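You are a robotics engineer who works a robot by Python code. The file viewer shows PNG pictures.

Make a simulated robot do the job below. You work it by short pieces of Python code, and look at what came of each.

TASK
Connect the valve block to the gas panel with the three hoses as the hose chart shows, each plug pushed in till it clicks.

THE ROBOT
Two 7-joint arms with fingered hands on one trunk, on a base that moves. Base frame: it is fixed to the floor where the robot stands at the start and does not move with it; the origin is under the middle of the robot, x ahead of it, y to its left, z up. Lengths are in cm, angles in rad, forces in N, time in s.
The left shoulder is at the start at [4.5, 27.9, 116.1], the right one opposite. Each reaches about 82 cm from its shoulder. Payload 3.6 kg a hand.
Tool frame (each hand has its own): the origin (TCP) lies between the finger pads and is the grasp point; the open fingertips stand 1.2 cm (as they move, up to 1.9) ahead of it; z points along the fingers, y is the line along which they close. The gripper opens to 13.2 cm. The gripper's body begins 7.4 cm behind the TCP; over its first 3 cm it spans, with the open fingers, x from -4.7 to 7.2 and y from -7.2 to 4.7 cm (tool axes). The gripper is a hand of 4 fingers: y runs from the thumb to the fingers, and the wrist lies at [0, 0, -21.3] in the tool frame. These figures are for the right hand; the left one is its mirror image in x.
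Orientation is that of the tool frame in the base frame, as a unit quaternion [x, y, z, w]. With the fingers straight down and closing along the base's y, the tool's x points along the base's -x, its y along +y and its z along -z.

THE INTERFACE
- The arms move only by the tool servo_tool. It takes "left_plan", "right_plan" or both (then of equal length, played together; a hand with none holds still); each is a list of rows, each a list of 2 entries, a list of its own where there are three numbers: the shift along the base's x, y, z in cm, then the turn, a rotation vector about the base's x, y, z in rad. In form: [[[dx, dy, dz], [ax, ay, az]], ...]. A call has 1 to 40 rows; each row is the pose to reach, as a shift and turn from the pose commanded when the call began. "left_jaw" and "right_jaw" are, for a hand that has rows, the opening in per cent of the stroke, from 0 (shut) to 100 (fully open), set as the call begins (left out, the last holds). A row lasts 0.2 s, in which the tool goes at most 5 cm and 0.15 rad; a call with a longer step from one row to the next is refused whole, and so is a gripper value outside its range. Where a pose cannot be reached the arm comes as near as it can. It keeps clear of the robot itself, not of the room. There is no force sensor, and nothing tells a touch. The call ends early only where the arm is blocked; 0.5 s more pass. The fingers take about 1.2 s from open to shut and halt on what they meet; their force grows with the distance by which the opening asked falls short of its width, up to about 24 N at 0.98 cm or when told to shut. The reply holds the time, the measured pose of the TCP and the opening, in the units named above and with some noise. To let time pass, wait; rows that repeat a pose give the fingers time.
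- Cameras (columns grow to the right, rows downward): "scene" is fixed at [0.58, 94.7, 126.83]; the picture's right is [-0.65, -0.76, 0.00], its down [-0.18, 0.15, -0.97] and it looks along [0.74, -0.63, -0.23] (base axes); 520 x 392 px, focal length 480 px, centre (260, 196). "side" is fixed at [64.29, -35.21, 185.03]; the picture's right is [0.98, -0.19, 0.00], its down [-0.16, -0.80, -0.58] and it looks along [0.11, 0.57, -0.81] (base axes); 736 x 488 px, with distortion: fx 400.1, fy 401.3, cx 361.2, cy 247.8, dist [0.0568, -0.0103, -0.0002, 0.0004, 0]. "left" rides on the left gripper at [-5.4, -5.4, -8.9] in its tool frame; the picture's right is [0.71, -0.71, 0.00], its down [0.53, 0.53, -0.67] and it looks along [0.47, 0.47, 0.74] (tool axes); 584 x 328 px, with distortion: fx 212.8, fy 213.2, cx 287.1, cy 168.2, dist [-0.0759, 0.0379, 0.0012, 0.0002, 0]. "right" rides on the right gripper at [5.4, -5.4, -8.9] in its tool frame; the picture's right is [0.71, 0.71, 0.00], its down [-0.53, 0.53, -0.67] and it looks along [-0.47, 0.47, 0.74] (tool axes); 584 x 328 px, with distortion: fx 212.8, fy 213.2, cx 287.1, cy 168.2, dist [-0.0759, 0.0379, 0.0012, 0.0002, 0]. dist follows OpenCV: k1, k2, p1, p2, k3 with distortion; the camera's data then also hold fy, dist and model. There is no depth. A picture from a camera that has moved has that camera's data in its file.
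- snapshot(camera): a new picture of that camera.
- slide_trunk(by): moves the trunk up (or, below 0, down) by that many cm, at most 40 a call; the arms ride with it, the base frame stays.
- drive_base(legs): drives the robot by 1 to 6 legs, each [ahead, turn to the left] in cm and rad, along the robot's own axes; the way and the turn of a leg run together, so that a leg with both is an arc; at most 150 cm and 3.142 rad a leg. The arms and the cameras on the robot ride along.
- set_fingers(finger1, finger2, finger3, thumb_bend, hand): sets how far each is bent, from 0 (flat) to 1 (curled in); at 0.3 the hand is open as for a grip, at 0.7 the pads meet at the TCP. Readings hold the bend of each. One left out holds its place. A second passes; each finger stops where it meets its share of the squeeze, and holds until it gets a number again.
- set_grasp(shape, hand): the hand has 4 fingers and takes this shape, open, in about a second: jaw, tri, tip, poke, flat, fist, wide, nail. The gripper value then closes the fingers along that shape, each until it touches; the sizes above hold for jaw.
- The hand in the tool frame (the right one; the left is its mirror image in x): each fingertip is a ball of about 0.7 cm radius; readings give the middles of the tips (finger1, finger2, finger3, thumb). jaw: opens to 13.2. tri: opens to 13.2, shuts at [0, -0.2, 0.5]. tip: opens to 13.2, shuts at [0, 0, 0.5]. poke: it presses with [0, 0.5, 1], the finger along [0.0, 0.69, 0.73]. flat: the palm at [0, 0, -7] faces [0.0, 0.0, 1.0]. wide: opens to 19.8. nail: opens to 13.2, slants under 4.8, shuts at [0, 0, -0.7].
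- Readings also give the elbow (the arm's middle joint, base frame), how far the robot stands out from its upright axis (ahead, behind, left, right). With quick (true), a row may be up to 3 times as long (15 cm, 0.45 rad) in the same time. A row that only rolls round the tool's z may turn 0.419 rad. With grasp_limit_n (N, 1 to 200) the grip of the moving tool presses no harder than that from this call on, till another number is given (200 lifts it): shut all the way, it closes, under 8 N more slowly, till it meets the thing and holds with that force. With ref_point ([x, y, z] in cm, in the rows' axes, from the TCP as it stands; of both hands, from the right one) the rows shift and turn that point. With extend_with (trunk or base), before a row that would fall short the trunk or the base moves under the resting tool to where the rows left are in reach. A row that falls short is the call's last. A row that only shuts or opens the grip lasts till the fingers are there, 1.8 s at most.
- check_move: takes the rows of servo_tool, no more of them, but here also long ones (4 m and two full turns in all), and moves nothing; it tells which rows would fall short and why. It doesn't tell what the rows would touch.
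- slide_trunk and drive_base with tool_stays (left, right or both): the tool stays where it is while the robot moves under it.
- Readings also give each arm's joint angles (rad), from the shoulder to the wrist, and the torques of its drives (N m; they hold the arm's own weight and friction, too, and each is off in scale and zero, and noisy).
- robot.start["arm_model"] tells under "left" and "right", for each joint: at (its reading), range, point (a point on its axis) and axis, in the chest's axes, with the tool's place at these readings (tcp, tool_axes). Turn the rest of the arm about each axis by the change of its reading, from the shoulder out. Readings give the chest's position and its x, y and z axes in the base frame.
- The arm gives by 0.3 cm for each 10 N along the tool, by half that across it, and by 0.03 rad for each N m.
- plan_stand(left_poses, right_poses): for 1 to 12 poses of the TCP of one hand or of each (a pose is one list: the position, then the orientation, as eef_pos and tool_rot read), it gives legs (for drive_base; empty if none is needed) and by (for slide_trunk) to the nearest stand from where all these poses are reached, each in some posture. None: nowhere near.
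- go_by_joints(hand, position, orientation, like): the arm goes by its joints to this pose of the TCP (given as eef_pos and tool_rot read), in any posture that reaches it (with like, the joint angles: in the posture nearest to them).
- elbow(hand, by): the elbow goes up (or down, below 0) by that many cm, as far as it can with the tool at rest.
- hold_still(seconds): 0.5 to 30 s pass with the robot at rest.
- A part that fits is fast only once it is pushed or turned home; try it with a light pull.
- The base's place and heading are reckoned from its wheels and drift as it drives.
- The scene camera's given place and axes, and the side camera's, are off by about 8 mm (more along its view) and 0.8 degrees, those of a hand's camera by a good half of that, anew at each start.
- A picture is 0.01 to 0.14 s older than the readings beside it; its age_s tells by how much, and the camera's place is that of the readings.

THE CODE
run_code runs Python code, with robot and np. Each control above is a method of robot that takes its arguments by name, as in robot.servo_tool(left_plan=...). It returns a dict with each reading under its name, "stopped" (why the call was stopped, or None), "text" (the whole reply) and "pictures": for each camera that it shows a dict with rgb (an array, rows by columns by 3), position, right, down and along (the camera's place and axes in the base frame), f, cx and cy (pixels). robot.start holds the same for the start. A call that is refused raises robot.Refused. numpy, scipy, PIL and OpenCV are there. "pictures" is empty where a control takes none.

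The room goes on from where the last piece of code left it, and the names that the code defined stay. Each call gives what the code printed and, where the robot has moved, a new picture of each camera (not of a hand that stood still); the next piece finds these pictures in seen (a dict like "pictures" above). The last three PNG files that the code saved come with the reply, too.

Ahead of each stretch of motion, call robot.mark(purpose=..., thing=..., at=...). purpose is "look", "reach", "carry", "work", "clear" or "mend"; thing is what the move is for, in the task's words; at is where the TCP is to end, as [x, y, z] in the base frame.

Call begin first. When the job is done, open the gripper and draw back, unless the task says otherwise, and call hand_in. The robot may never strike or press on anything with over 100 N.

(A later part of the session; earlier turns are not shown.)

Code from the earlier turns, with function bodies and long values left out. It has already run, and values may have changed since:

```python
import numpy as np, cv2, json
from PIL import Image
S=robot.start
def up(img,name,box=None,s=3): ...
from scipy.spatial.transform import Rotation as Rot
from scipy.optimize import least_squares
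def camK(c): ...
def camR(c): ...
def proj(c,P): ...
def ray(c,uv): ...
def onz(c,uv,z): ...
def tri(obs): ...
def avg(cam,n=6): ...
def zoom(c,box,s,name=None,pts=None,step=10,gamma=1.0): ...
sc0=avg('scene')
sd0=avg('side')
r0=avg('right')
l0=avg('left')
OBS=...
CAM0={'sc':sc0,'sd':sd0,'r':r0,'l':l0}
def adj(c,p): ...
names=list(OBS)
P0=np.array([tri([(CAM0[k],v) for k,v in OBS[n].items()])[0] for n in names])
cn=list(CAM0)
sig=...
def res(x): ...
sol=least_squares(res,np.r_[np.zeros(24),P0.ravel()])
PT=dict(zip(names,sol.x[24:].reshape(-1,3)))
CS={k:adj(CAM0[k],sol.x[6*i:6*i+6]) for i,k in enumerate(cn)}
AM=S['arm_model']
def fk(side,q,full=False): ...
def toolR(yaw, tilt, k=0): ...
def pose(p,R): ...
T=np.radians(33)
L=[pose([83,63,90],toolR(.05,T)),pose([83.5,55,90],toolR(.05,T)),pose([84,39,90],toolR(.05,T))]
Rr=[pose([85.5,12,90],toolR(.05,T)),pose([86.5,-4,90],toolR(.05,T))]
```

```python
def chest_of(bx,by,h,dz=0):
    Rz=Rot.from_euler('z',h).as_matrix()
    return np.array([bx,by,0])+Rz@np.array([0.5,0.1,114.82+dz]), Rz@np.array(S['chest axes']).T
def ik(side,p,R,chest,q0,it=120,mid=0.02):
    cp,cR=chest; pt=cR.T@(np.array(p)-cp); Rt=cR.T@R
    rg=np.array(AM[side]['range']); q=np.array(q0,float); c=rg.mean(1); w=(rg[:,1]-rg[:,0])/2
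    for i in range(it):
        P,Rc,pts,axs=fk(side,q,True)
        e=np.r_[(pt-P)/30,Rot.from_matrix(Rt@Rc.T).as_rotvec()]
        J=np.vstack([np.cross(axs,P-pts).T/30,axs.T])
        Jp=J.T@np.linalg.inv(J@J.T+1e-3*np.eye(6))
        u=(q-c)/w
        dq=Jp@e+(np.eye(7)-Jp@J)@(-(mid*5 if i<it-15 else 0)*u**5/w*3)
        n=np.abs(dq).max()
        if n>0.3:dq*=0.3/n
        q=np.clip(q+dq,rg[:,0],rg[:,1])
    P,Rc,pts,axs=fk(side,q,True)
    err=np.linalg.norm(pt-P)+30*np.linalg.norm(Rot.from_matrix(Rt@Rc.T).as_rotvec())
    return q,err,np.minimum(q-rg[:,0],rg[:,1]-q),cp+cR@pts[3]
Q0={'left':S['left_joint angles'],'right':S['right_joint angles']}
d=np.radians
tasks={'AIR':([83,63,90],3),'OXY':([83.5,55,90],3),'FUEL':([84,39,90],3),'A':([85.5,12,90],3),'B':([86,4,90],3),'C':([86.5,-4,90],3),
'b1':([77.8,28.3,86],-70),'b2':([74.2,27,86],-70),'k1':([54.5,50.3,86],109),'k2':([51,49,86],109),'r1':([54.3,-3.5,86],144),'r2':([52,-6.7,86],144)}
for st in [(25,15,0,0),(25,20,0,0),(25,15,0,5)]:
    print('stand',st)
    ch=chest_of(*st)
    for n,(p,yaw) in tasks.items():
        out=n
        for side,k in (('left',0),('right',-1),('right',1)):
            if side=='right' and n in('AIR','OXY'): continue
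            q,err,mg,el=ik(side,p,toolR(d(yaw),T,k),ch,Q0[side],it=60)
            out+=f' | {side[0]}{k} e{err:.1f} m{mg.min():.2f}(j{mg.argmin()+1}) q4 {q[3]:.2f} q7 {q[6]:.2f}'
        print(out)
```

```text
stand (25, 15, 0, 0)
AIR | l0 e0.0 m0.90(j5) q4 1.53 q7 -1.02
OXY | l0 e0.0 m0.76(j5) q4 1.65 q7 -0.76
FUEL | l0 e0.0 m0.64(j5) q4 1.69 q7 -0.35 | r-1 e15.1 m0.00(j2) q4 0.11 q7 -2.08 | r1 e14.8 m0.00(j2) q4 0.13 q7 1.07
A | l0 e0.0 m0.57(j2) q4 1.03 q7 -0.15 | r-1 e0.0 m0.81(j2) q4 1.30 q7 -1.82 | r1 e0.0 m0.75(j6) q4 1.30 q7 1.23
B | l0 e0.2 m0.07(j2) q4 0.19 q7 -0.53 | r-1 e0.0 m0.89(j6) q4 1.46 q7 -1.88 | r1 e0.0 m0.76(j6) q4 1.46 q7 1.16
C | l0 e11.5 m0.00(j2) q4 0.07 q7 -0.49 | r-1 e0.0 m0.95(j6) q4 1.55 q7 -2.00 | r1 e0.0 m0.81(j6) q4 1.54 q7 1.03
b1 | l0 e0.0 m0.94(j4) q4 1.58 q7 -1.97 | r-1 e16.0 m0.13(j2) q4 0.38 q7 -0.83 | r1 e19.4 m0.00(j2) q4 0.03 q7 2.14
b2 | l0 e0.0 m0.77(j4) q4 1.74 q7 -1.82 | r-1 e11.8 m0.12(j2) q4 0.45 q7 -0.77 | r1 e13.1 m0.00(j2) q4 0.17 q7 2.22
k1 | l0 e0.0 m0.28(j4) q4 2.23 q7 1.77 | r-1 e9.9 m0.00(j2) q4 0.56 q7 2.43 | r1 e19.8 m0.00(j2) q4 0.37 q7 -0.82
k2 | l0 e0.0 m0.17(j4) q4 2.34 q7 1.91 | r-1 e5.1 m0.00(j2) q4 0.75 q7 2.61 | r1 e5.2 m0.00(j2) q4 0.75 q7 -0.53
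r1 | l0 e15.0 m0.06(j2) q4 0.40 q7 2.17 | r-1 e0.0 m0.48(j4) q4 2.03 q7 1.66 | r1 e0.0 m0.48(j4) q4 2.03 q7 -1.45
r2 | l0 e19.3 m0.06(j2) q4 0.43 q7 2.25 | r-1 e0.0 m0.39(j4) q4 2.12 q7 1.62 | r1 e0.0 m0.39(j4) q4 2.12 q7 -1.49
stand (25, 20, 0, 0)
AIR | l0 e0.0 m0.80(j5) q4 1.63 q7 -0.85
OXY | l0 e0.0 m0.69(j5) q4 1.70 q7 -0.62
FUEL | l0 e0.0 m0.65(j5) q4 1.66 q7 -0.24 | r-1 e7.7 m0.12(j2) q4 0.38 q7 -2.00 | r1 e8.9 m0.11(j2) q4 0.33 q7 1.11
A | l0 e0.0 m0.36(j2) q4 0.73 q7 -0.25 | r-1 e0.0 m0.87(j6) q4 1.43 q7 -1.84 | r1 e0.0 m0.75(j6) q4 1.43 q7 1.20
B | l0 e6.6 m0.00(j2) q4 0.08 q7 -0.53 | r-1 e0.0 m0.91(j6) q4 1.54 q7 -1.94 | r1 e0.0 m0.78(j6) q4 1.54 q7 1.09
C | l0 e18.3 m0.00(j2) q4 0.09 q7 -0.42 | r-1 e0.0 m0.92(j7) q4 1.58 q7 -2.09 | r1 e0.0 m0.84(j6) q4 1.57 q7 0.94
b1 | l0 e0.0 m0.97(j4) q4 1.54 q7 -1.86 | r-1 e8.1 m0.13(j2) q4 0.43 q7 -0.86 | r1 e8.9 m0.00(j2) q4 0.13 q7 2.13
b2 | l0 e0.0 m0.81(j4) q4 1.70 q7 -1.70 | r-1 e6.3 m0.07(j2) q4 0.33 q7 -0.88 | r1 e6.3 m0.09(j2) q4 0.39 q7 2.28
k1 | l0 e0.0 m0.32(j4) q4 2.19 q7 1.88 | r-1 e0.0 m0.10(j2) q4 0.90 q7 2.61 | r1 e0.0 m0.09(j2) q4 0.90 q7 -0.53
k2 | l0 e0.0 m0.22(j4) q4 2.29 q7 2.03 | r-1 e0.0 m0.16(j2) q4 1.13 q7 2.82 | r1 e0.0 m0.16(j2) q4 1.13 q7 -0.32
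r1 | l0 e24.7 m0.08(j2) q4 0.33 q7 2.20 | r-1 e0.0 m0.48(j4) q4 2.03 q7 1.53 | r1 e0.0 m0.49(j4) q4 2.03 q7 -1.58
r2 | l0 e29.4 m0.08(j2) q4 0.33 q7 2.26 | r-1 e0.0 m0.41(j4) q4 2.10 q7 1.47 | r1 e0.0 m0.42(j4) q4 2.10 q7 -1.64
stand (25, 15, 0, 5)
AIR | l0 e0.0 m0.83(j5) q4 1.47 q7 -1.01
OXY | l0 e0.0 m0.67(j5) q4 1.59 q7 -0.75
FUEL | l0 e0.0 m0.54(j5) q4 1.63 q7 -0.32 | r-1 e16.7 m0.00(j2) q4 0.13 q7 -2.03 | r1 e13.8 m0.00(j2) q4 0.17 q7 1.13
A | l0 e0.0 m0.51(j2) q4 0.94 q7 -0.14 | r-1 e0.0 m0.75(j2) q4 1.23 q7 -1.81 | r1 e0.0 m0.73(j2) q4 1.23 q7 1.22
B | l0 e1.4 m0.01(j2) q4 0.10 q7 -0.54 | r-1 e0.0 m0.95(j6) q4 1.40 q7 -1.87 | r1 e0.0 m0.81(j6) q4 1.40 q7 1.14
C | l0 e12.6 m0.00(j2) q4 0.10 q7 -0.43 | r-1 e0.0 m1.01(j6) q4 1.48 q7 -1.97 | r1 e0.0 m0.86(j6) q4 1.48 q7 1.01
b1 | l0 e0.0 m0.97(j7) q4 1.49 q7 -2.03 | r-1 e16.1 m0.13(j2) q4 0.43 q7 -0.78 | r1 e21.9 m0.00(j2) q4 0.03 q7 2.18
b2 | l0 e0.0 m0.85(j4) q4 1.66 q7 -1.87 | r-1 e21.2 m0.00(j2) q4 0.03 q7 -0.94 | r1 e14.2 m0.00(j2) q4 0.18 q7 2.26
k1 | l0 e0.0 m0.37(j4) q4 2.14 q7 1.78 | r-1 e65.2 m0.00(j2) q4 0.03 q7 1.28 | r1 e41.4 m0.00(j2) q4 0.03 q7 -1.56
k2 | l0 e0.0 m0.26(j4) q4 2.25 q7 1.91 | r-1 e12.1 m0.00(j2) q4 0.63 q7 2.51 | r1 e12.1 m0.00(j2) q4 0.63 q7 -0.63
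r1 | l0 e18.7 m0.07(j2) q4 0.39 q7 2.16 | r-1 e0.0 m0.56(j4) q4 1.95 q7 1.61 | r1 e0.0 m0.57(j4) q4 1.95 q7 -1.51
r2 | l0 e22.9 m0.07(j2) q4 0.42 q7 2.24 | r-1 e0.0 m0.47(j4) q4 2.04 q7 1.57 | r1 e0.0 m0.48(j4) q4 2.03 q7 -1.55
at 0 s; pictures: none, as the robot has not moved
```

```python
import time
def ev(st,T=T,verbose=False):
    ch=chest_of(*st); worst=9;wn=''
    for n,(p,yaw) in tasks.items():
        q,err,mg,el=ik('left',p,toolR(d(yaw),T,0),ch,Q0['left'],it=35)
        s=mg.min()-err*0.1
        if verbose: print(n,f'e{err:.1f} m{mg.min():.2f}(j{mg.argmin()+1})',np.round(q,2),np.round(el))
        if s<worst: worst=s;wn=n+' j%d'%(mg.argmin()+1)
    return worst,wn
t0=time.time();out=[]
for h in (-0.35,-0.5,-0.65):
  for x in (16,20,24):
    for y in (0,4,8):
      for dz in (0,8):
        out.append((ev((x,y,h,dz)),(x,y,h,dz)))
out.sort(reverse=True)
for o in out[:20]: print(o)
print(time.time()-t0)
ev(out[0][1],verbose=True)
zoom(l0,(340,0,584,328),5,'a.png',step=20,gamma=0.7)
```

```text
((np.float64(0.341298189434457), 'r1 j6'), (16, 0, -0.35, 8))
((np.float64(0.33656526880307386), 'k2 j4'), (16, 0, -0.5, 8))
((np.float64(0.31717748127149753), 'r1 j6'), (16, 4, -0.35, 8))
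((np.float64(0.29212303842596066), 'k2 j4'), (20, 0, -0.35, 8))
((np.float64(0.275032732519552), 'k2 j4'), (16, 4, -0.5, 8))
((np.float64(0.2578243573168746), 'k2 j4'), (16, 0, -0.35, 0))
((np.float64(0.23821321938204246), 'k2 j4'), (20, 4, -0.35, 8))
((np.float64(0.23058931036973945), 'k2 j4'), (16, 8, -0.5, 8))
((np.float64(0.20215245773666474), 'k2 j4'), (20, 8, -0.35, 8))
((np.float64(0.20181496374032942), 'k2 j4'), (16, 4, -0.35, 0))
((np.float64(0.1965745658668619), 'AIR j7'), (20, 0, -0.5, 8))
((np.float64(0.19092413167095076), 'k2 j4'), (24, 0, -0.35, 8))
((np.float64(0.18260189089343667), 'k2 j4'), (16, 0, -0.5, 0))
((np.float64(0.1705490255463467), 'k2 j4'), (20, 4, -0.5, 8))
((np.float64(0.16309026144399777), 'k2 j4'), (16, 8, -0.35, 0))
((np.float64(0.13461468419407285), 'k2 j4'), (24, 4, -0.35, 8))
((np.float64(0.13444258644388055), 'k2 j4'), (20, 0, -0.35, 0))
((np.float64(0.12398463949422588), 'k2 j4'), (20, 8, -0.5, 8))
((np.float64(0.11537612618662622), 'k2 j4'), (16, 4, -0.5, 0))
((np.float64(0.09667103935061919), 'k2 j4'), (24, 8, -0.35, 8))
20.271406412124634
AIR e0.0 m0.65(j4) [ 0.41  1.38 -0.72  0.69 -1.15  0.69 -2.02] [ 47.  50. 117.]
OXY e0.0 m1.07(j4) [ 0.37  1.47 -0.76  1.1  -1.5   0.57 -1.47] [ 45.  52. 119.]
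FUEL e0.0 m0.73(j5) [ 0.5   1.39 -0.79  1.5  -2.13  0.78 -0.73] [ 48.  50. 118.]
A e0.0 m0.48(j5) [ 1.02  0.9  -1.17  1.43 -2.38  1.14 -0.26] [ 58.  35. 115.]
B e0.0 m0.51(j5) [ 1.16  0.7  -1.29  1.24 -2.35  1.15 -0.2 ] [ 60.  27. 115.]
C e0.0 m0.59(j5) [ 1.28  0.45 -1.37  0.92 -2.27  1.1  -0.23] [ 59.  18. 116.]
b1 e0.0 m0.41(j7) [ 0.39  1.19 -0.56  1.32 -1.36  0.95 -2.59] [ 48.  48. 112.]
b2 e0.0 m0.53(j7) [ 0.31  1.26 -0.58  1.52 -1.39  0.84 -2.47] [ 46.  50. 113.]
k1 e0.0 m0.54(j4) [ 0.33  1.67 -1.08  1.98 -2.02  1.36  1.31] [ 43.  53. 124.]
k2 e0.0 m0.41(j4) [ 0.28  1.7  -1.09  2.11 -2.07  1.36  1.43] [ 42.  54. 125.]
r1 e0.0 m0.34(j6) [ 1.23  0.35 -1.44  1.19 -1.4   1.67  2.36] [ 58.  16. 113.]
r2 e0.0 m0.35(j6) [ 1.25  0.26 -1.45  1.14 -1.39  1.66  2.4 ] [ 57.  14. 113.]
at 0 s; pictures: a.png
```

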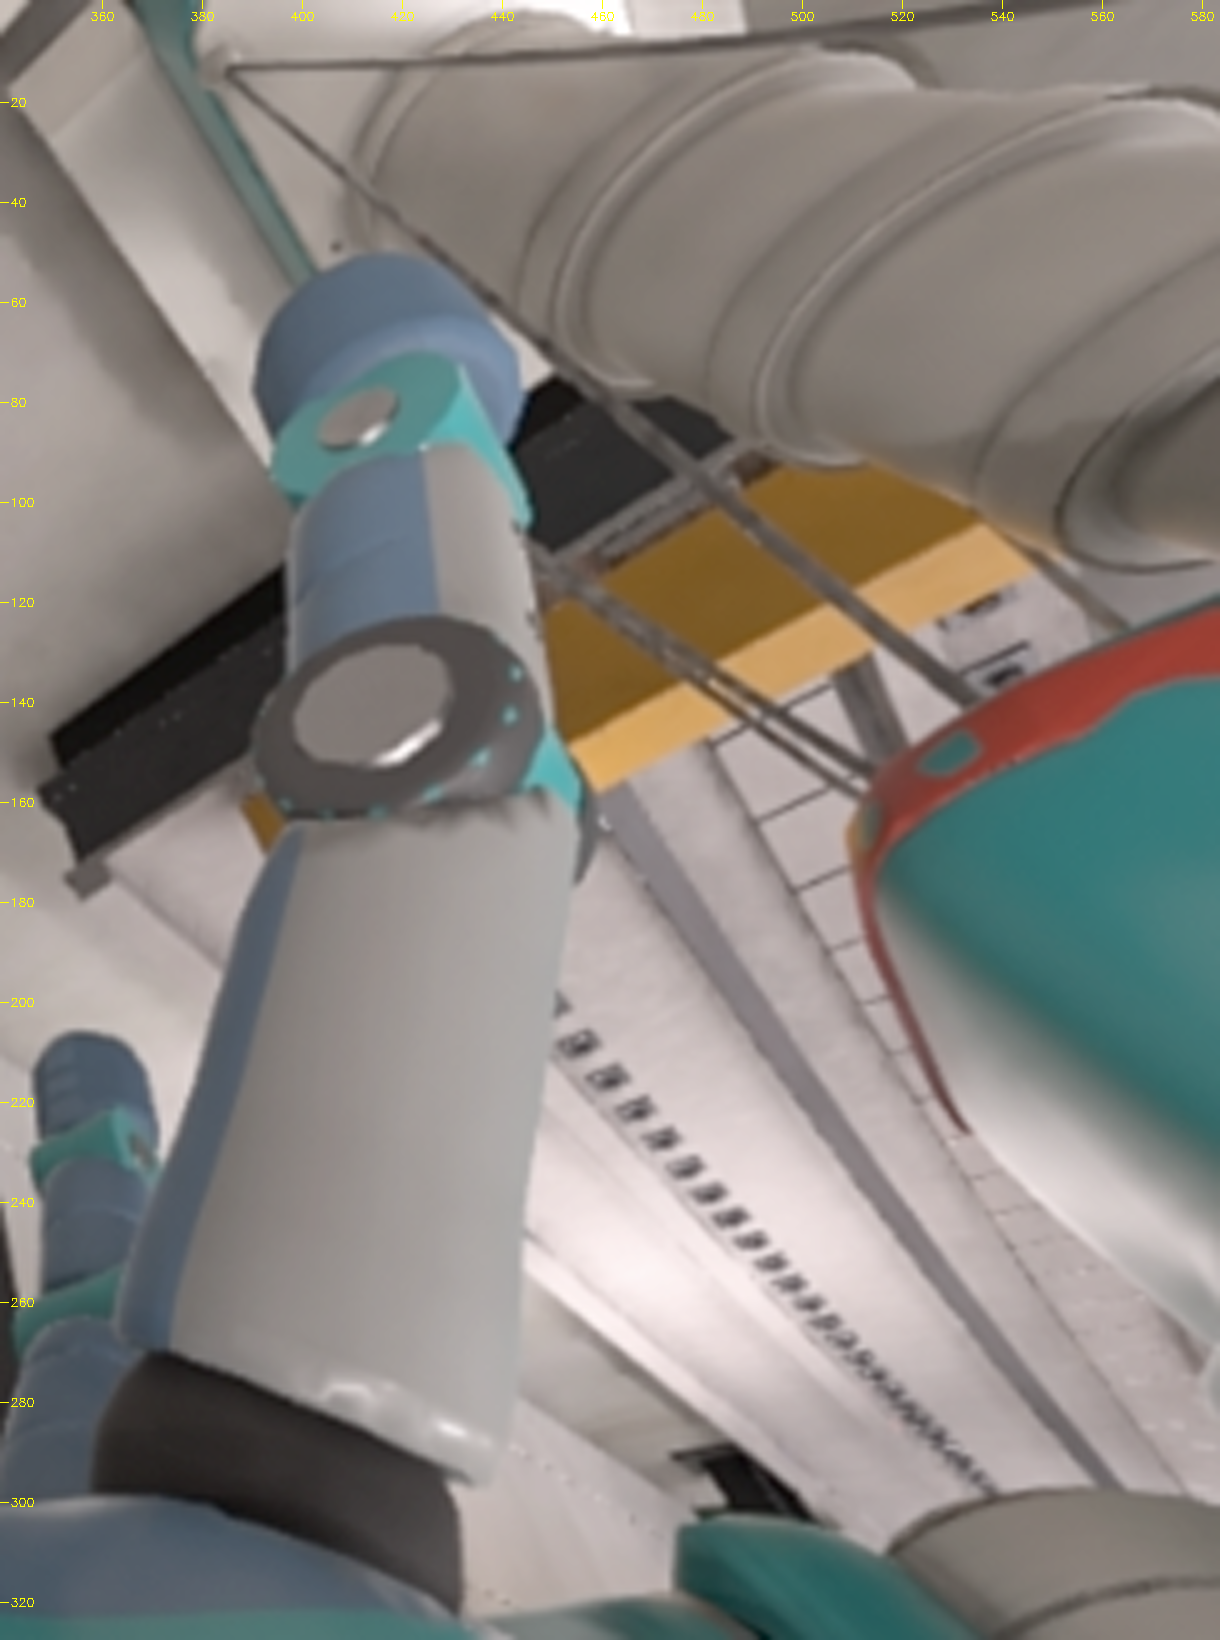

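```python
for n,a,b in (('gAIR',(89.3,235.8),(371.7,149.5)),('gFUEL',(194.2,212.2),(392.7,206))):
    print(n,tri([(CS['sc'],a),(CS['sd'],b)]))
def gripR(yaw,tilt,camaz):
    # left hand; camaz: azimuth of the hand camera relative to the plug's direction
    R0=np.diag([-1.,1,-1])
    return Rot.from_euler('z',yaw).as_matrix()@Rot.from_euler('y',-tilt).as_matrix()@Rot.from_euler('z',camaz+np.pi/4).as_matrix()@R0
print(gripR(0,0,np.pi)@np.array([-5.4,-5.4,-8.9]),gripR(0,0,-np.pi/2)@np.array([-5.4,-5.4,-8.9]))
T=d(10)
tasks={'AIR':([82.8,63.2,90.3],3),'OXY':([83.3,55,90.3],3),'FUEL':([84,39,90.3],3),'A':([85.2,12,90.3],3),'B':([85.6,4,90.3],3),'C':([86,-4,90.3],3),
'b1':([77.7,28.6,86],-70),'b2':([74.1,27.3,86],-70),'k1':([54.6,50.1,86],109),'k2':([51,48.8,86],109),'r1':([54.6,-3.7,86],144),'r2':([52.2,-6.9,86],144)}
def ev(st,verbose=False,camaz=-np.pi/2):
    ch=chest_of(*st); worst=9;wn=''
    for n,(p,yaw) in tasks.items():
        q0=np.array([0.8,1.1,-0.9,1.4,-1.6,1.5,np.clip(d(yaw)-1.3,-2.5,2.5)])
        q,err,mg,el=ik('left',p,gripR(d(yaw),T,camaz),ch,q0,it=35)
        s=mg.min()-err*0.1
        if verbose: print(n,f'e{err:.1f} m{mg.min():.2f}(j{mg.argmin()+1})',np.round(q,2),np.round(el))
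        if s<worst: worst=s;wn=n+' j%d'%(mg.argmin()+1)
    return round(float(worst),2),wn
out=[]
for h in (-0.35,-0.5,-0.65):
  for x in (18,21,24):
    for y in (0,4,8):
      for dz in (0,8):
        out.append((ev((x,y,h,dz)),(x,y,h,dz)))
out.sort(reverse=True)
for o in out[:20]: print(o)
ev(out[0][1],verbose=True)
```

```text
gAIR (array([86.969, 63.257, 97.862]), [array([0.3, 0.3]), array([ 0.1, -0.2])])
gFUEL (array([88.134, 38.916, 97.704]), [array([0.8, 0.7]), array([ 0.4, -0.7])])
[-7.637  0.     8.9  ] [-0.    -7.637  8.9  ]
((0.21, 'b1 j7'), (24, 0, -0.35, 8))
((0.2, 'b1 j7'), (18, 4, -0.5, 8))
((0.19, 'k2 j4'), (21, 4, -0.35, 8))
((0.16, 'k2 j4'), (21, 4, -0.5, 8))
((0.16, 'k2 j4'), (21, 0, -0.35, 0))
((0.16, 'b1 j7'), (21, 0, -0.5, 8))
((0.14, 'k2 j4'), (18, 8, -0.5, 8))
((0.13, 'k2 j5'), (24, 0, -0.5, 8))
((0.13, 'k2 j5'), (18, 4, -0.65, 8))
((0.13, 'k2 j4'), (24, 4, -0.35, 8))
((0.13, 'k2 j4'), (21, 0, -0.5, 0))
((0.13, 'b1 j7'), (21, 0, -0.35, 8))
((0.13, 'C j4'), (18, 4, -0.35, 0))
((0.12, 'k2 j4'), (21, 8, -0.35, 8))
((0.12, 'k2 j4'), (18, 8, -0.65, 8))
((0.1, 'k2 j4'), (24, 4, -0.5, 8))
((0.1, 'b1 j7'), (18, 0, -0.5, 0))
((0.09, 'k2 j4'), (24, 0, -0.35, 0))
((0.09, 'k2 j4'), (18, 4, -0.5, 0))
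((0.08, 'k2 j4'), (18, 4, -0.65, 0))
AIR e0.0 m0.35(j7) [ 0.39  1.47 -0.73  0.77 -1.29  1.09 -2.65] [ 54.  51. 120.]
OXY e0.0 m0.72(j7) [ 0.37  1.56 -0.78  1.17 -1.39  0.99 -2.28] [ 53.  52. 122.]
FUEL e0.0 m0.94(j6) [ 0.59  1.49 -0.89  1.55 -1.7   1.07 -1.71] [ 56.  50. 121.]
A e0.0 m0.71(j6) [ 1.08  0.97 -1.2   1.52 -1.91  1.3  -1.16] [ 66.  36. 118.]
B e0.0 m0.69(j6) [ 1.2   0.76 -1.27  1.34 -1.91  1.32 -1.11] [ 68.  28. 117.]
C e0.0 m0.69(j6) [ 1.3   0.52 -1.31  1.06 -1.88  1.31 -1.13] [ 68.  20. 117.]
b1 e0.0 m0.21(j7) [ 0.56  1.4  -0.93  1.74 -1.68  1.02 -2.79] [ 56.  49. 119.]
b2 e0.0 m0.35(j7) [ 0.52  1.44 -0.94  1.9  -1.76  0.99 -2.65] [ 55.  50. 119.]
k1 e0.0 m0.33(j4) [-0.05  2.02 -1.08  2.18 -2.01  0.55  0.55] [ 48.  53. 134.]
k2 e0.0 m0.22(j4) [-0.08  2.04 -1.14  2.3  -2.26  0.53  0.79] [ 47.  53. 135.]
r1 e0.0 m0.54(j6) [ 1.16  0.49 -1.45  1.87 -1.83  1.46  2.12] [ 66.  21. 112.]
r2 e0.0 m0.54(j6) [ 1.19  0.37 -1.46  1.8  -1.82  1.46  2.18] [ 66.  17. 112.]
at 0 s; pictures: none, as the robot has not moved
```

```python
def show(r,keys=('time','stopped','left_eef_pos','left_tool_rot','left_width','left_bend','left_fingertips','left_joint angles','left_joint torques','left_elbow')):
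    for k in keys:
        if k in r: print(k,':',r[k])
robot.mark(purpose='reach',thing='blue hose',at=[74.1,27.3,86])
r=robot.slide_trunk(by=8)
print(r['text'])
r=robot.drive_base(legs=[[12,0.15],[9,-0.51]])
print(r['text'])
LAST=r
```

```text
time: 1.6
left_eef_pos: [43.63, 35.43, 117.94]
left_tool_rot: [0.0, 1.0, 0.001, -0.002]
left_width: 13.19
left_shape: jaw
left_bend: [0.3, 0.3, 0.3, 0.3]
left_fingertips: [[-7.4, 0.04, 0.52], [0.0, 7.28, 0.55], [7.29, 0.02, 0.52], [0.04, -7.34, 0.51]]
left_joint angles: [1.244, 1.248, -0.677, 1.751, -1.422, 2.002, -0.757]
left_joint torques: [12.69, 4.34, 4.88, 0.59, 0.1, -0.03, 0.13]
left_elbow: [23.35, 52.5, 126.91]
right_eef_pos: [41.72, -4.09, 124.25]
right_tool_rot: [0.0, 1.0, 0.0, -0.001]
right_width: 13.16
right_shape: jaw
right_bend: [0.3, 0.3, 0.3, 0.3]
right_fingertips: [[7.17, 0.06, 0.43], [0.06, 7.22, 0.48], [-7.19, 0.11, 0.46], [0.03, -7.32, 0.48]]
right_joint angles: [1.754, 0.494, -0.876, 1.445, 1.758, -2.014, -0.171]
right_joint torques: [12.22, 7.2, 8.32, 0.01, 0.2, -0.15, 0.08]
right_elbow: [34.43, -28.73, 133.02]
trunk travel left (down, up): [-50.5, 17.1]
robot x, y, heading: [0.16, -0.21, -0.001]
stands out: [51.7, 25.0, 59.6, 36.0]
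chest position: [0.38, -0.01, 122.56]
chest axes: [[0.9999, 0.0, -0.0109], [0.0, 1.0, -0.0001], [0.0109, 0.0001, 0.9999]]
time: 4.8
left_eef_pos: [74.36, 18.74, 118.02]
left_tool_rot: [0.185, 0.983, 0.0, 0.0]
left_width: 13.19
left_shape: jaw
left_bend: [0.3, 0.3, 0.3, 0.3]
left_fingertips: [[-7.4, 0.04, 0.52], [0.0, 7.28, 0.55], [7.29, 0.02, 0.52], [0.04, -7.34, 0.51]]
left_joint angles: [1.248, 1.244, -0.679, 1.749, -1.422, 2.004, -0.756]
left_joint torques: [11.98, 4.04, 4.35, 1.33, -0.02, -0.22, 0.14]
left_elbow: [61.69, 41.76, 126.83]
right_eef_pos: [58.27, -17.42, 124.18]
right_tool_rot: [0.185, 0.983, 0.0, -0.001]
right_width: 13.16
right_shape: jaw
right_bend: [0.3, 0.3, 0.3, 0.3]
right_fingertips: [[7.17, 0.06, 0.43], [0.06, 7.22, 0.48], [-7.19, 0.11, 0.46], [0.03, -7.32, 0.48]]
right_joint angles: [1.752, 0.496, -0.874, 1.449, 1.758, -2.014, -0.169]
right_joint torques: [11.45, 8.71, 8.13, 0.65, 0.0, -0.03, 0.09]
right_elbow: [42.55, -37.96, 133.02]
trunk travel left (down, up): [-50.3, 17.3]
robot x, y, heading: [20.67, 1.86, -0.367]
stands out: [51.7, 25.9, 59.5, 36.0]
chest position: [21.22, 1.5, 122.53]
chest axes: [[0.9316, -0.3634, -0.0106], [0.3635, 0.9316, 0.0], [0.0099, -0.0038, 0.9999]]
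at 5 s; pictures: scene, right, left, side
```

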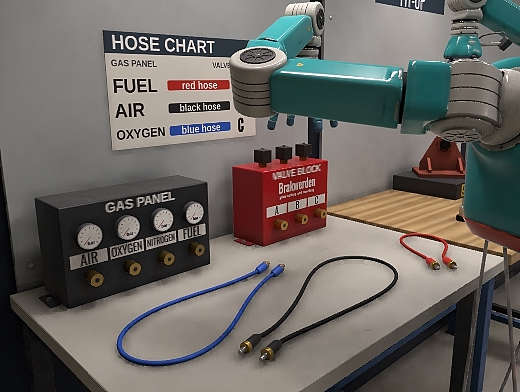

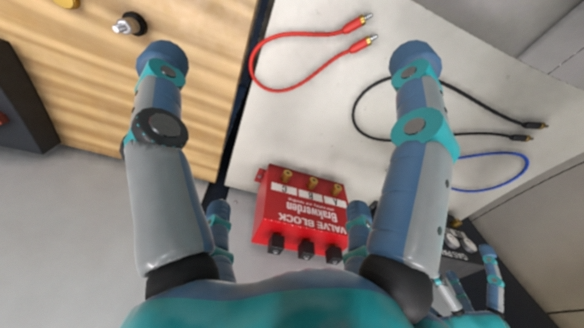

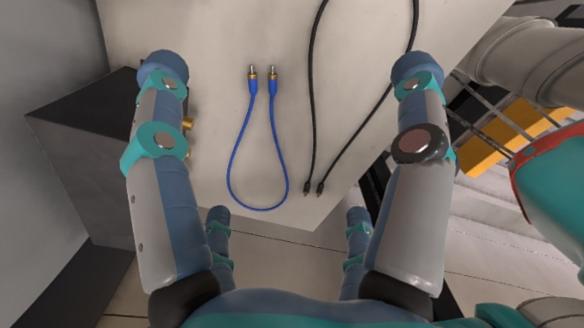

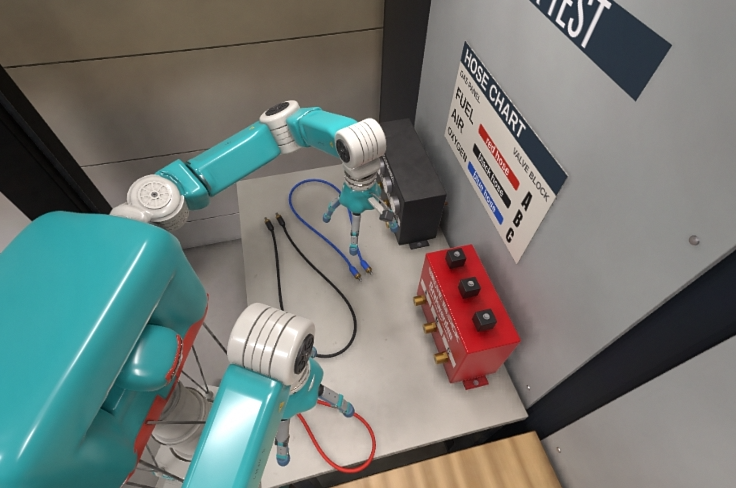

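```python
l1=avg('left'); r1=avg('right'); sd1=avg('side'); sc1=avg('scene')
ST1=LAST
ptsl=proj(l1,[PT[k] for k in ('b1c','b1b','b2c','b2b','k1t','k1c','k1b','k2t','k2c','k2b','NIT','OXY','pTBR','pTFR')])
print(ptsl)
a=zoom(l1,(235,55,295,105),12,pts=ptsl); b=zoom(l1,(285,160,345,210),12,pts=ptsl)
kr=('A','B','C','vBFR','vTFR','vTBR','s1','s2','s3','r1t','r1c','r1b','r2t','r2c','r2b','k1c','k2c','k1t','k2t')
ptsr=proj(r1,[PT[k] for k in kr]); print(dict(zip(kr,np.round(ptsr,1).tolist())))
c=zoom(r1,(325,5,385,55),12,pts=ptsr); e=zoom(r1,(500,105,560,155),12,pts=ptsr)
Image.fromarray(np.vstack([np.hstack([a,b]),np.hstack([c,e])])).save('a.png')
zoom(r1,(240,155,370,275),10,'b.png',pts=ptsr)
zoom(sd1,(300,110,440,290),7,'c.png')
```

```text
[[250.18   72.861]
 [251.143  93.581]
 [270.341  73.966]
 [270.301  94.221]
 [303.918 194.331]
 [304.746 191.119]
 [306.84  179.614]
 [316.655 195.191]
 [317.796 191.518]
 [320.592 180.92 ]
 [187.394 152.365]
 [185.408 176.456]
 [ 22.02  111.169]
 [134.606 140.966]]
{'A': [337.2, 186.0], 'B': [312.9, 179.3], 'C': [287.1, 172.0], 'vBFR': [268.2, 162.5], 'vTFR': [262.5, 217.5], 'vTBR': [250.4, 241.4], 's1': [334.0, 261.4], 's2': [305.4, 256.4], 's3': [274.7, 250.9], 'r1t': [375.6, 35.1], 'r1c': [365.9, 40.3], 'r1b': [347.1, 50.7], 'r2t': [370.2, 13.9], 'r2c': [359.8, 19.5], 'r2b': [340.7, 30.8], 'k1c': [523.8, 137.4], 'k2c': [537.0, 124.8], 'k1t': [529.0, 137.6], 'k2t': [543.4, 125.2]}
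at 5 s; pictures: a.png, b.png, c.png
```

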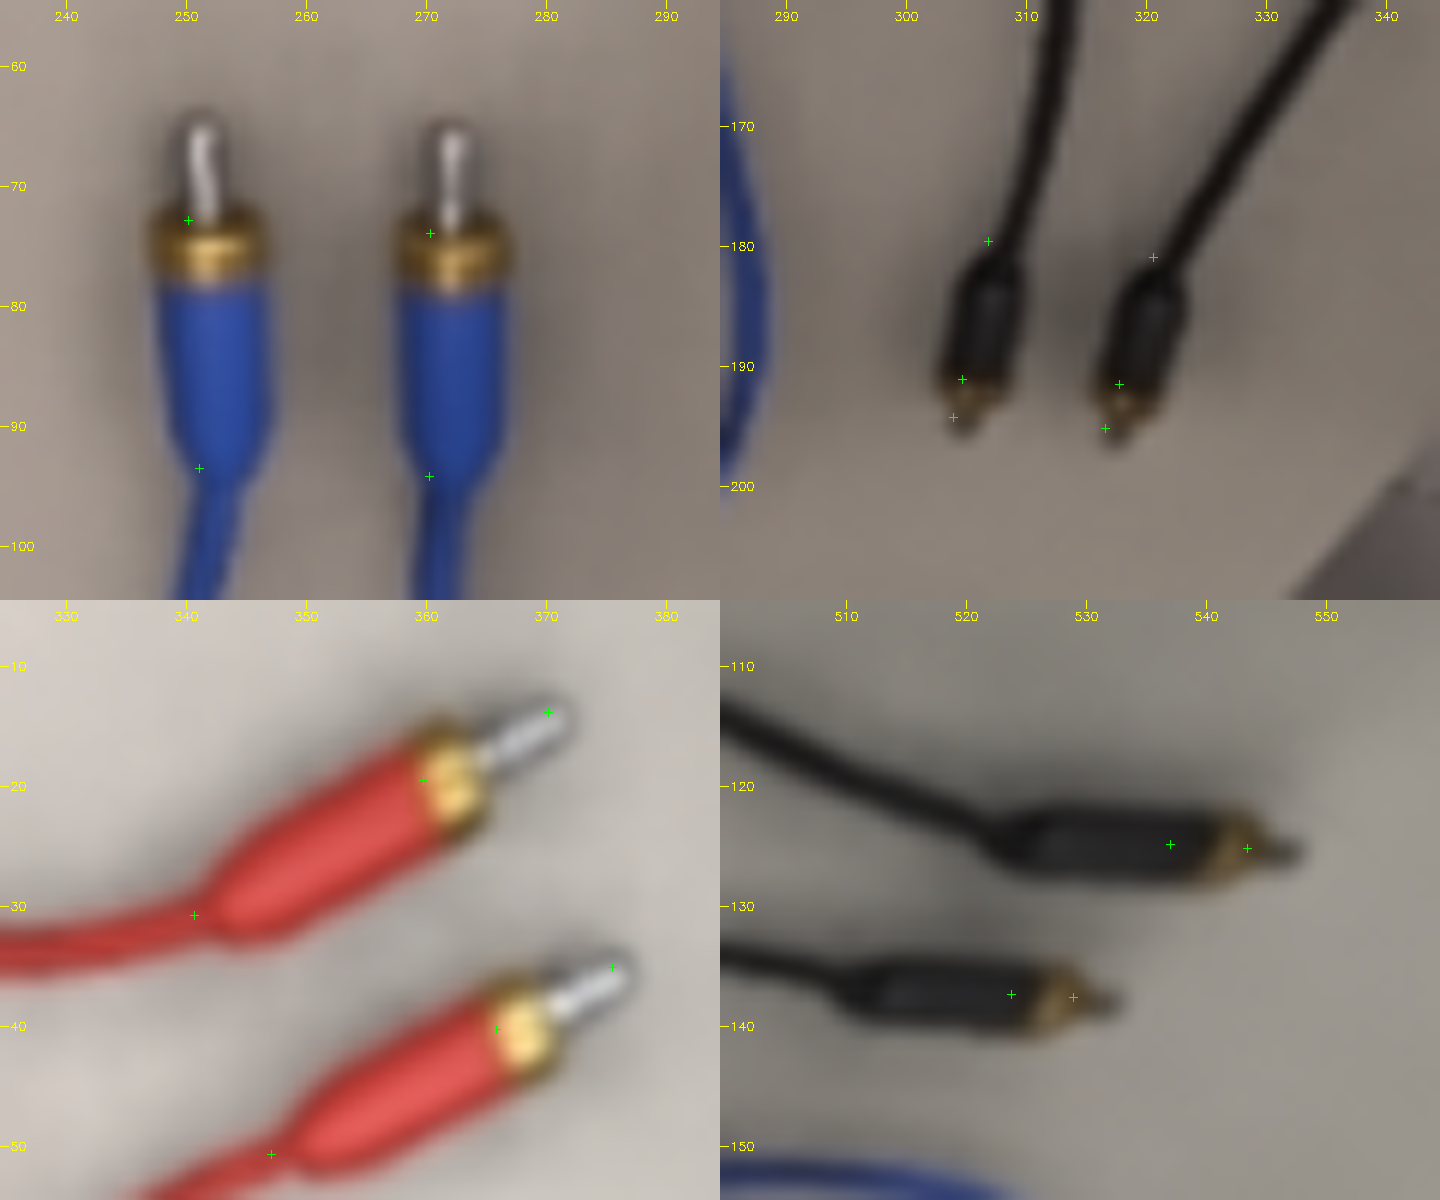

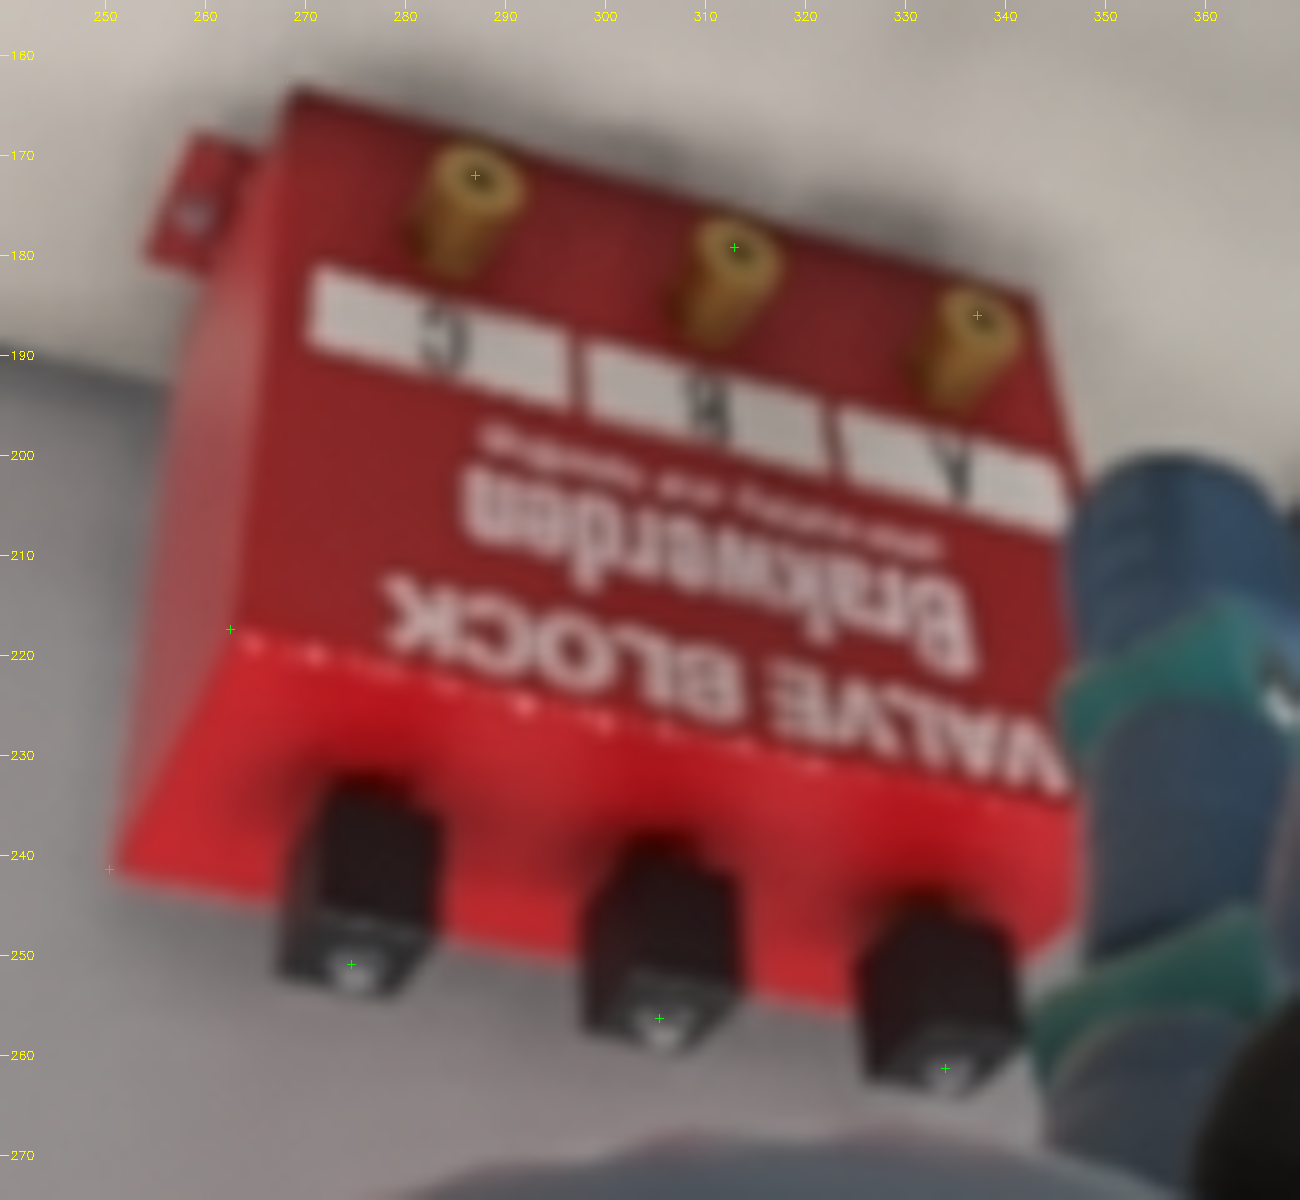

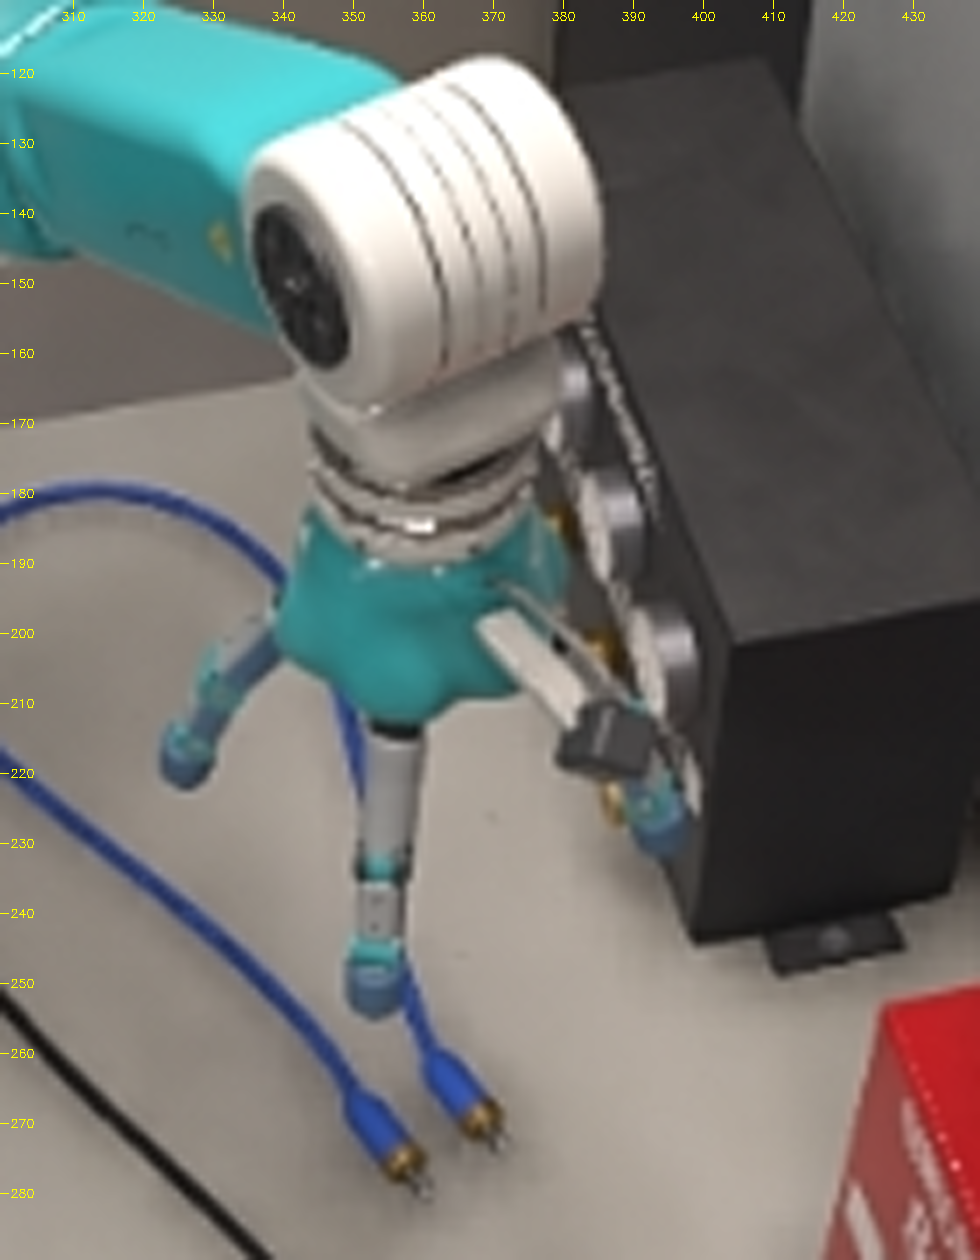

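```python
from scipy.interpolate import PchipInterpolator
def rd(r,side='left'):
    return np.array(r[side+'_eef_pos'],float),Rot.from_quat(r[side+'_tool_rot']).as_matrix()
CMD={'left':rd(LAST,'left'),'right':rd(LAST,'right')}
def rows_of(poses,side='left'):
    p0,R0=CMD[side]
    return [[[float(x) for x in (p-p0)],[float(x) for x in Rot.from_matrix(R@R0.T).as_rotvec()]] for p,R in poses]
def ease(n):
    t=np.arange(1,n+1)/n
    return 0.5*t+0.5*(1-np.cos(np.pi*t))/2
def line(p1,R1,side='left',vmax=3.5,wmax=0.13,n=None):
    p0,R0=CMD[side]; p1=np.array(p1,float); rv=Rot.from_matrix(R1@R0.T).as_rotvec()
    if n is None: n=max(1,int(np.ceil(1.29*max(np.linalg.norm(p1-p0)/vmax,np.linalg.norm(rv)/wmax))))
    return [(p0+s*(p1-p0),Rot.from_rotvec(s*rv).as_matrix()@R0) for s in ease(n)]
def play(L=None,Rr=None,**kw):
    global LAST
    a={}
    if L is not None: a['left_plan']=rows_of(L,'left')
    if Rr is not None: a['right_plan']=rows_of(Rr,'right')
    r=robot.servo_tool(**a,**kw); LAST=r
    if L is not None: CMD['left']=L[-1]
    if Rr is not None: CMD['right']=Rr[-1]
    if r['stopped']: print('STOPPED',r['stopped'])
    p,R=rd(r); pc,Rc=CMD['left']
    print('t',r['time'],'pos',p,'err',p-pc,'rot err',Rot.from_matrix(R@Rc.T).as_rotvec(),'w',r['left_width'])
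    print(' q',r['left_joint angles'],'elbow',r['left_elbow'],'tips',r['left_fingertips'])
    return r
def check(L,side='left'):
    r=robot.check_move(**{side+'_plan':rows_of(L,side)}); print(r['text']); return r
yawb=np.arctan2(*(PT['b2c']-PT['b2b'])[[1,0]]); print(np.degrees(yawb))
CAMAZ=-np.pi/2
Lp=line([73.6,27.6,93.5],gripR(d(-70),T,CAMAZ))
print(len(Lp))
check(Lp+[(np.array([73.8,27.4,86.2]),gripR(d(-70),T,CAMAZ))])
Rp=line([38,-40,122],CMD['right'][1],'right',n=len(Lp))
check(Rp,'right')
```

```text
-69.35329905652583
17
every row is in reach
left fingertips at the last pose, as now bent (base frame): [[70.6, 20.7, 86.7], [80.3, 24.3, 86.7], [76.8, 33.8, 84.9], [67.1, 30.3, 84.9]]
every row is in reach
right fingertips at the last pose, as now bent (base frame): [[31.2, -37.3, 121.7], [40.5, -33.2, 121.7], [44.6, -42.5, 121.7], [35.2, -46.7, 121.7]]
at 5 s; pictures: scene, side
```

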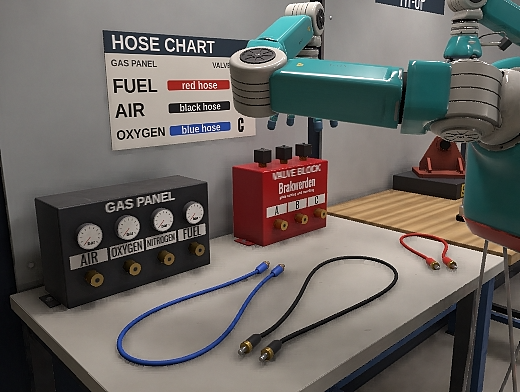

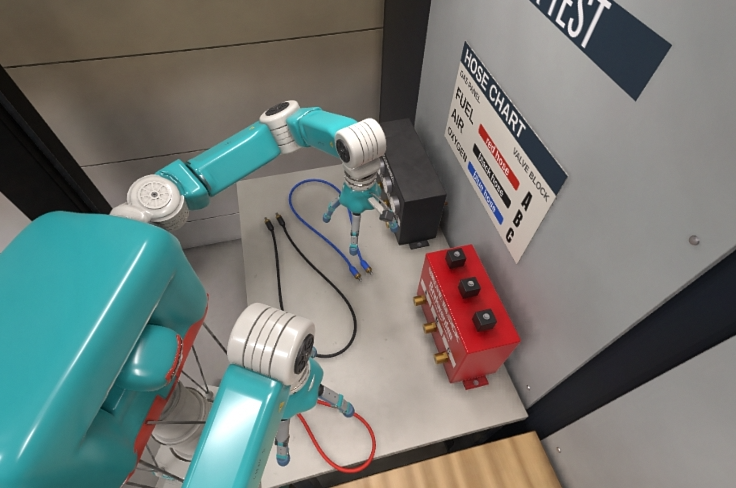

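```python
robot.mark(purpose='reach',thing='blue hose plug',at=[73.9,27.4,86.2])
Lp=line([73.4,28.2,92.5],gripR(d(-70),T,CAMAZ))
Rp=line([42,-36,124.2],CMD['right'][1],'right',n=len(Lp))
r=play(Lp,Rp,left_jaw=31)
l2=avg('left'); ST2=r
zoom(l2,(0,0,584,328),2,'a.png',step=20)
```

```text
t 9.4 pos [73.21 28.25 92.63] err [-0.19  0.05  0.13] rot err [0.004 0.001 0.004] w 4.19
 q [0.572, 1.527, -0.845, 1.92, -1.618, 1.114, -2.677] elbow [52.77, 51.95, 122.29] tips [[-2.67, 0.02, 0.51], [-0.03, 2.66, 0.55], [2.62, -0.07, 0.55], [0.06, -2.71, 0.52]]
at 9 s; pictures: scene, right, left, side, a.png
```

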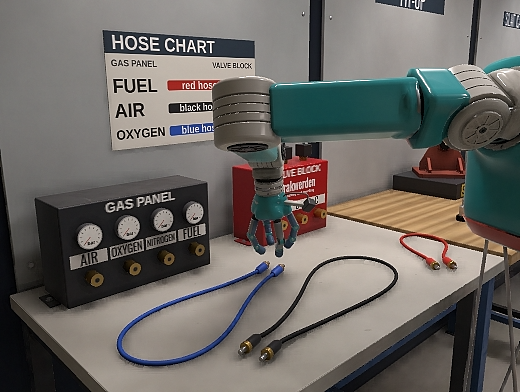

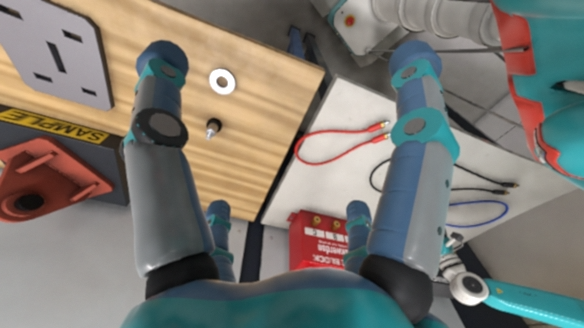

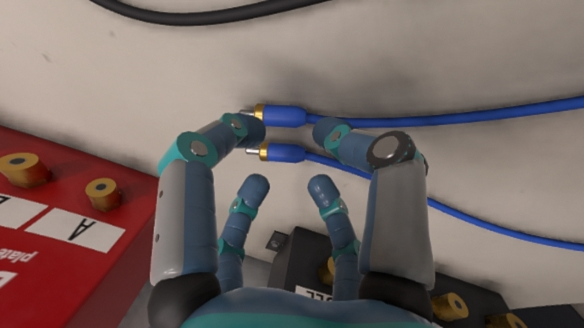

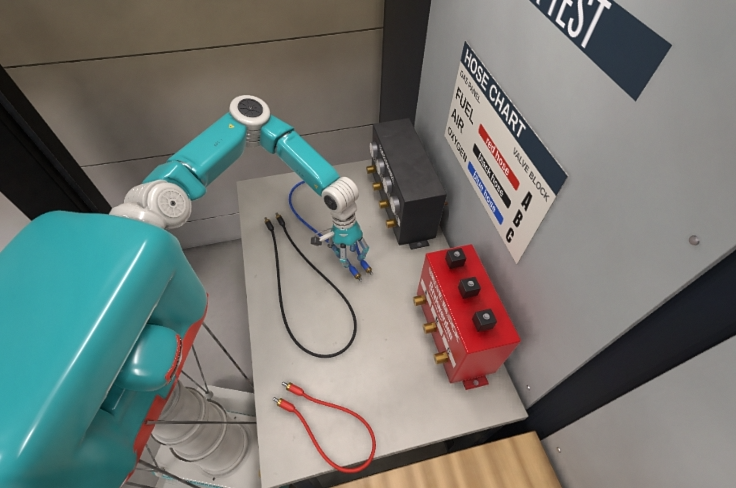

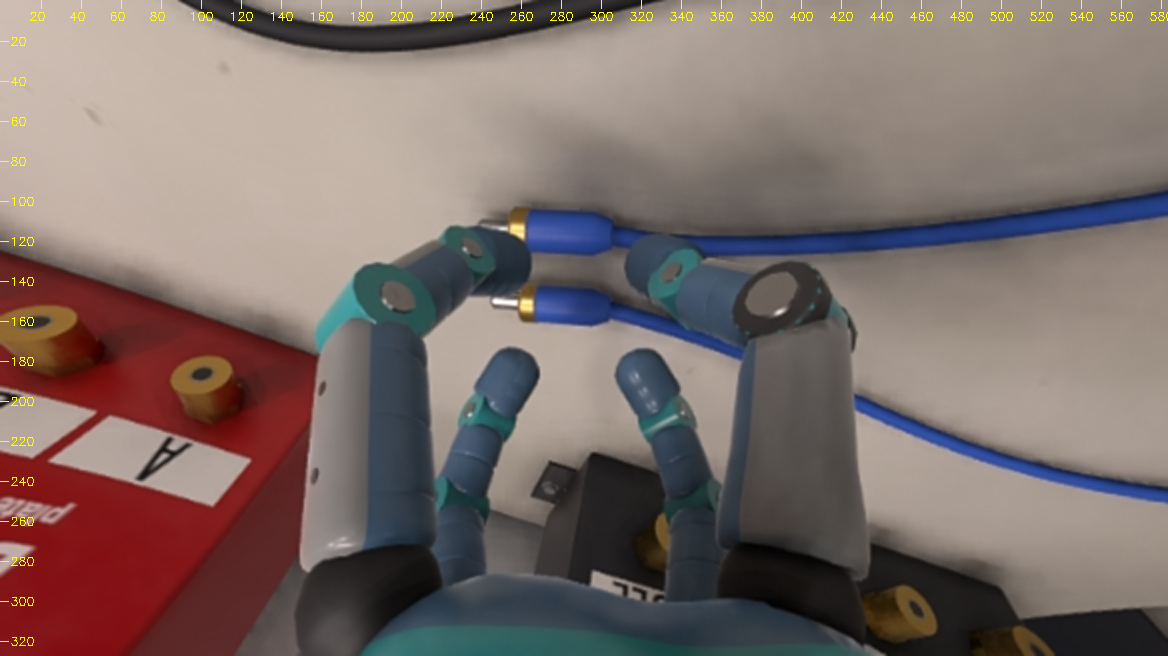

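```python
def tool2w(r,P,side='left'):
    p,R=rd(r,side); return np.array(P)@R.T+p
def camtool(c,r,side='left'):
    p,R=rd(r,side); return R.T@(c['position']-p), camR(c)@R
print(camtool(l2,ST2),camtool(l1,ST1),camtool(l0,S))
rr=robot.snapshot(camera='left'); print(rr.keys(), rr['pictures']['left']['position'], l2['position'])
tips=tool2w(ST2,ST2['left_fingertips'])
pp=proj(l2,np.vstack([tips,[PT[k] for k in ('b1c','b1b','b2c','b2b','A','B','pBFR','NIT','FUEL')]]))
print(pp)
zoom(l2,(220,90,360,215),10,'a.png',pts=pp,gamma=0.8)
a=zoom(l2,(0,140,130,220),8,pts=pp,gamma=0.8); b=zoom(l2,(420,248,550,328),8,pts=pp,gamma=0.8)
Image.fromarray(np.vstack([a,b])).save('b.png')
sc2=avg('scene'); sd2=avg('side')
a=zoom(sc2,(235,180,335,280),9,pts=proj(CS['sc'],tips)); b=zoom(sd2,(295,190,395,290),9,pts=proj(CS['sd'],tips))
Image.fromarray(np.hstack([a,b])).save('c.png')
```

```text
(array([-5.452, -5.382, -8.802]), array([[ 0.708, -0.706,  0.002],
       [ 0.526,  0.526, -0.668],
       [ 0.471,  0.475,  0.744]])) (array([-5.36 , -5.401, -8.9  ]), array([[ 0.707, -0.707, -0.002],
       [ 0.525,  0.527, -0.669],
       [ 0.474,  0.471,  0.744]])) (array([-5.323, -5.433, -8.732]), array([[ 0.707, -0.707, -0.   ],
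       [ 0.526,  0.527, -0.667],
       [ 0.472,  0.472,  0.745]]))
dict_keys(['stopped', 'text', 'taken', 'pictures']) [ 65.52  26.95 101.31] [ 65.52  26.95 101.31]
[[251.394 130.515]
 [258.165 181.485]
 [318.933 180.875]
 [327.092 130.409]
 [266.214 145.198]
 [309.758 148.745]
 [263.196 108.367]
 [311.934 110.875]
 [106.288 181.936]
 [ 24.917 156.631]
 [298.765 220.931]
 [400.598 278.416]
 [340.119 259.752]]
at 9 s; pictures: a.png, b.png, c.png
```

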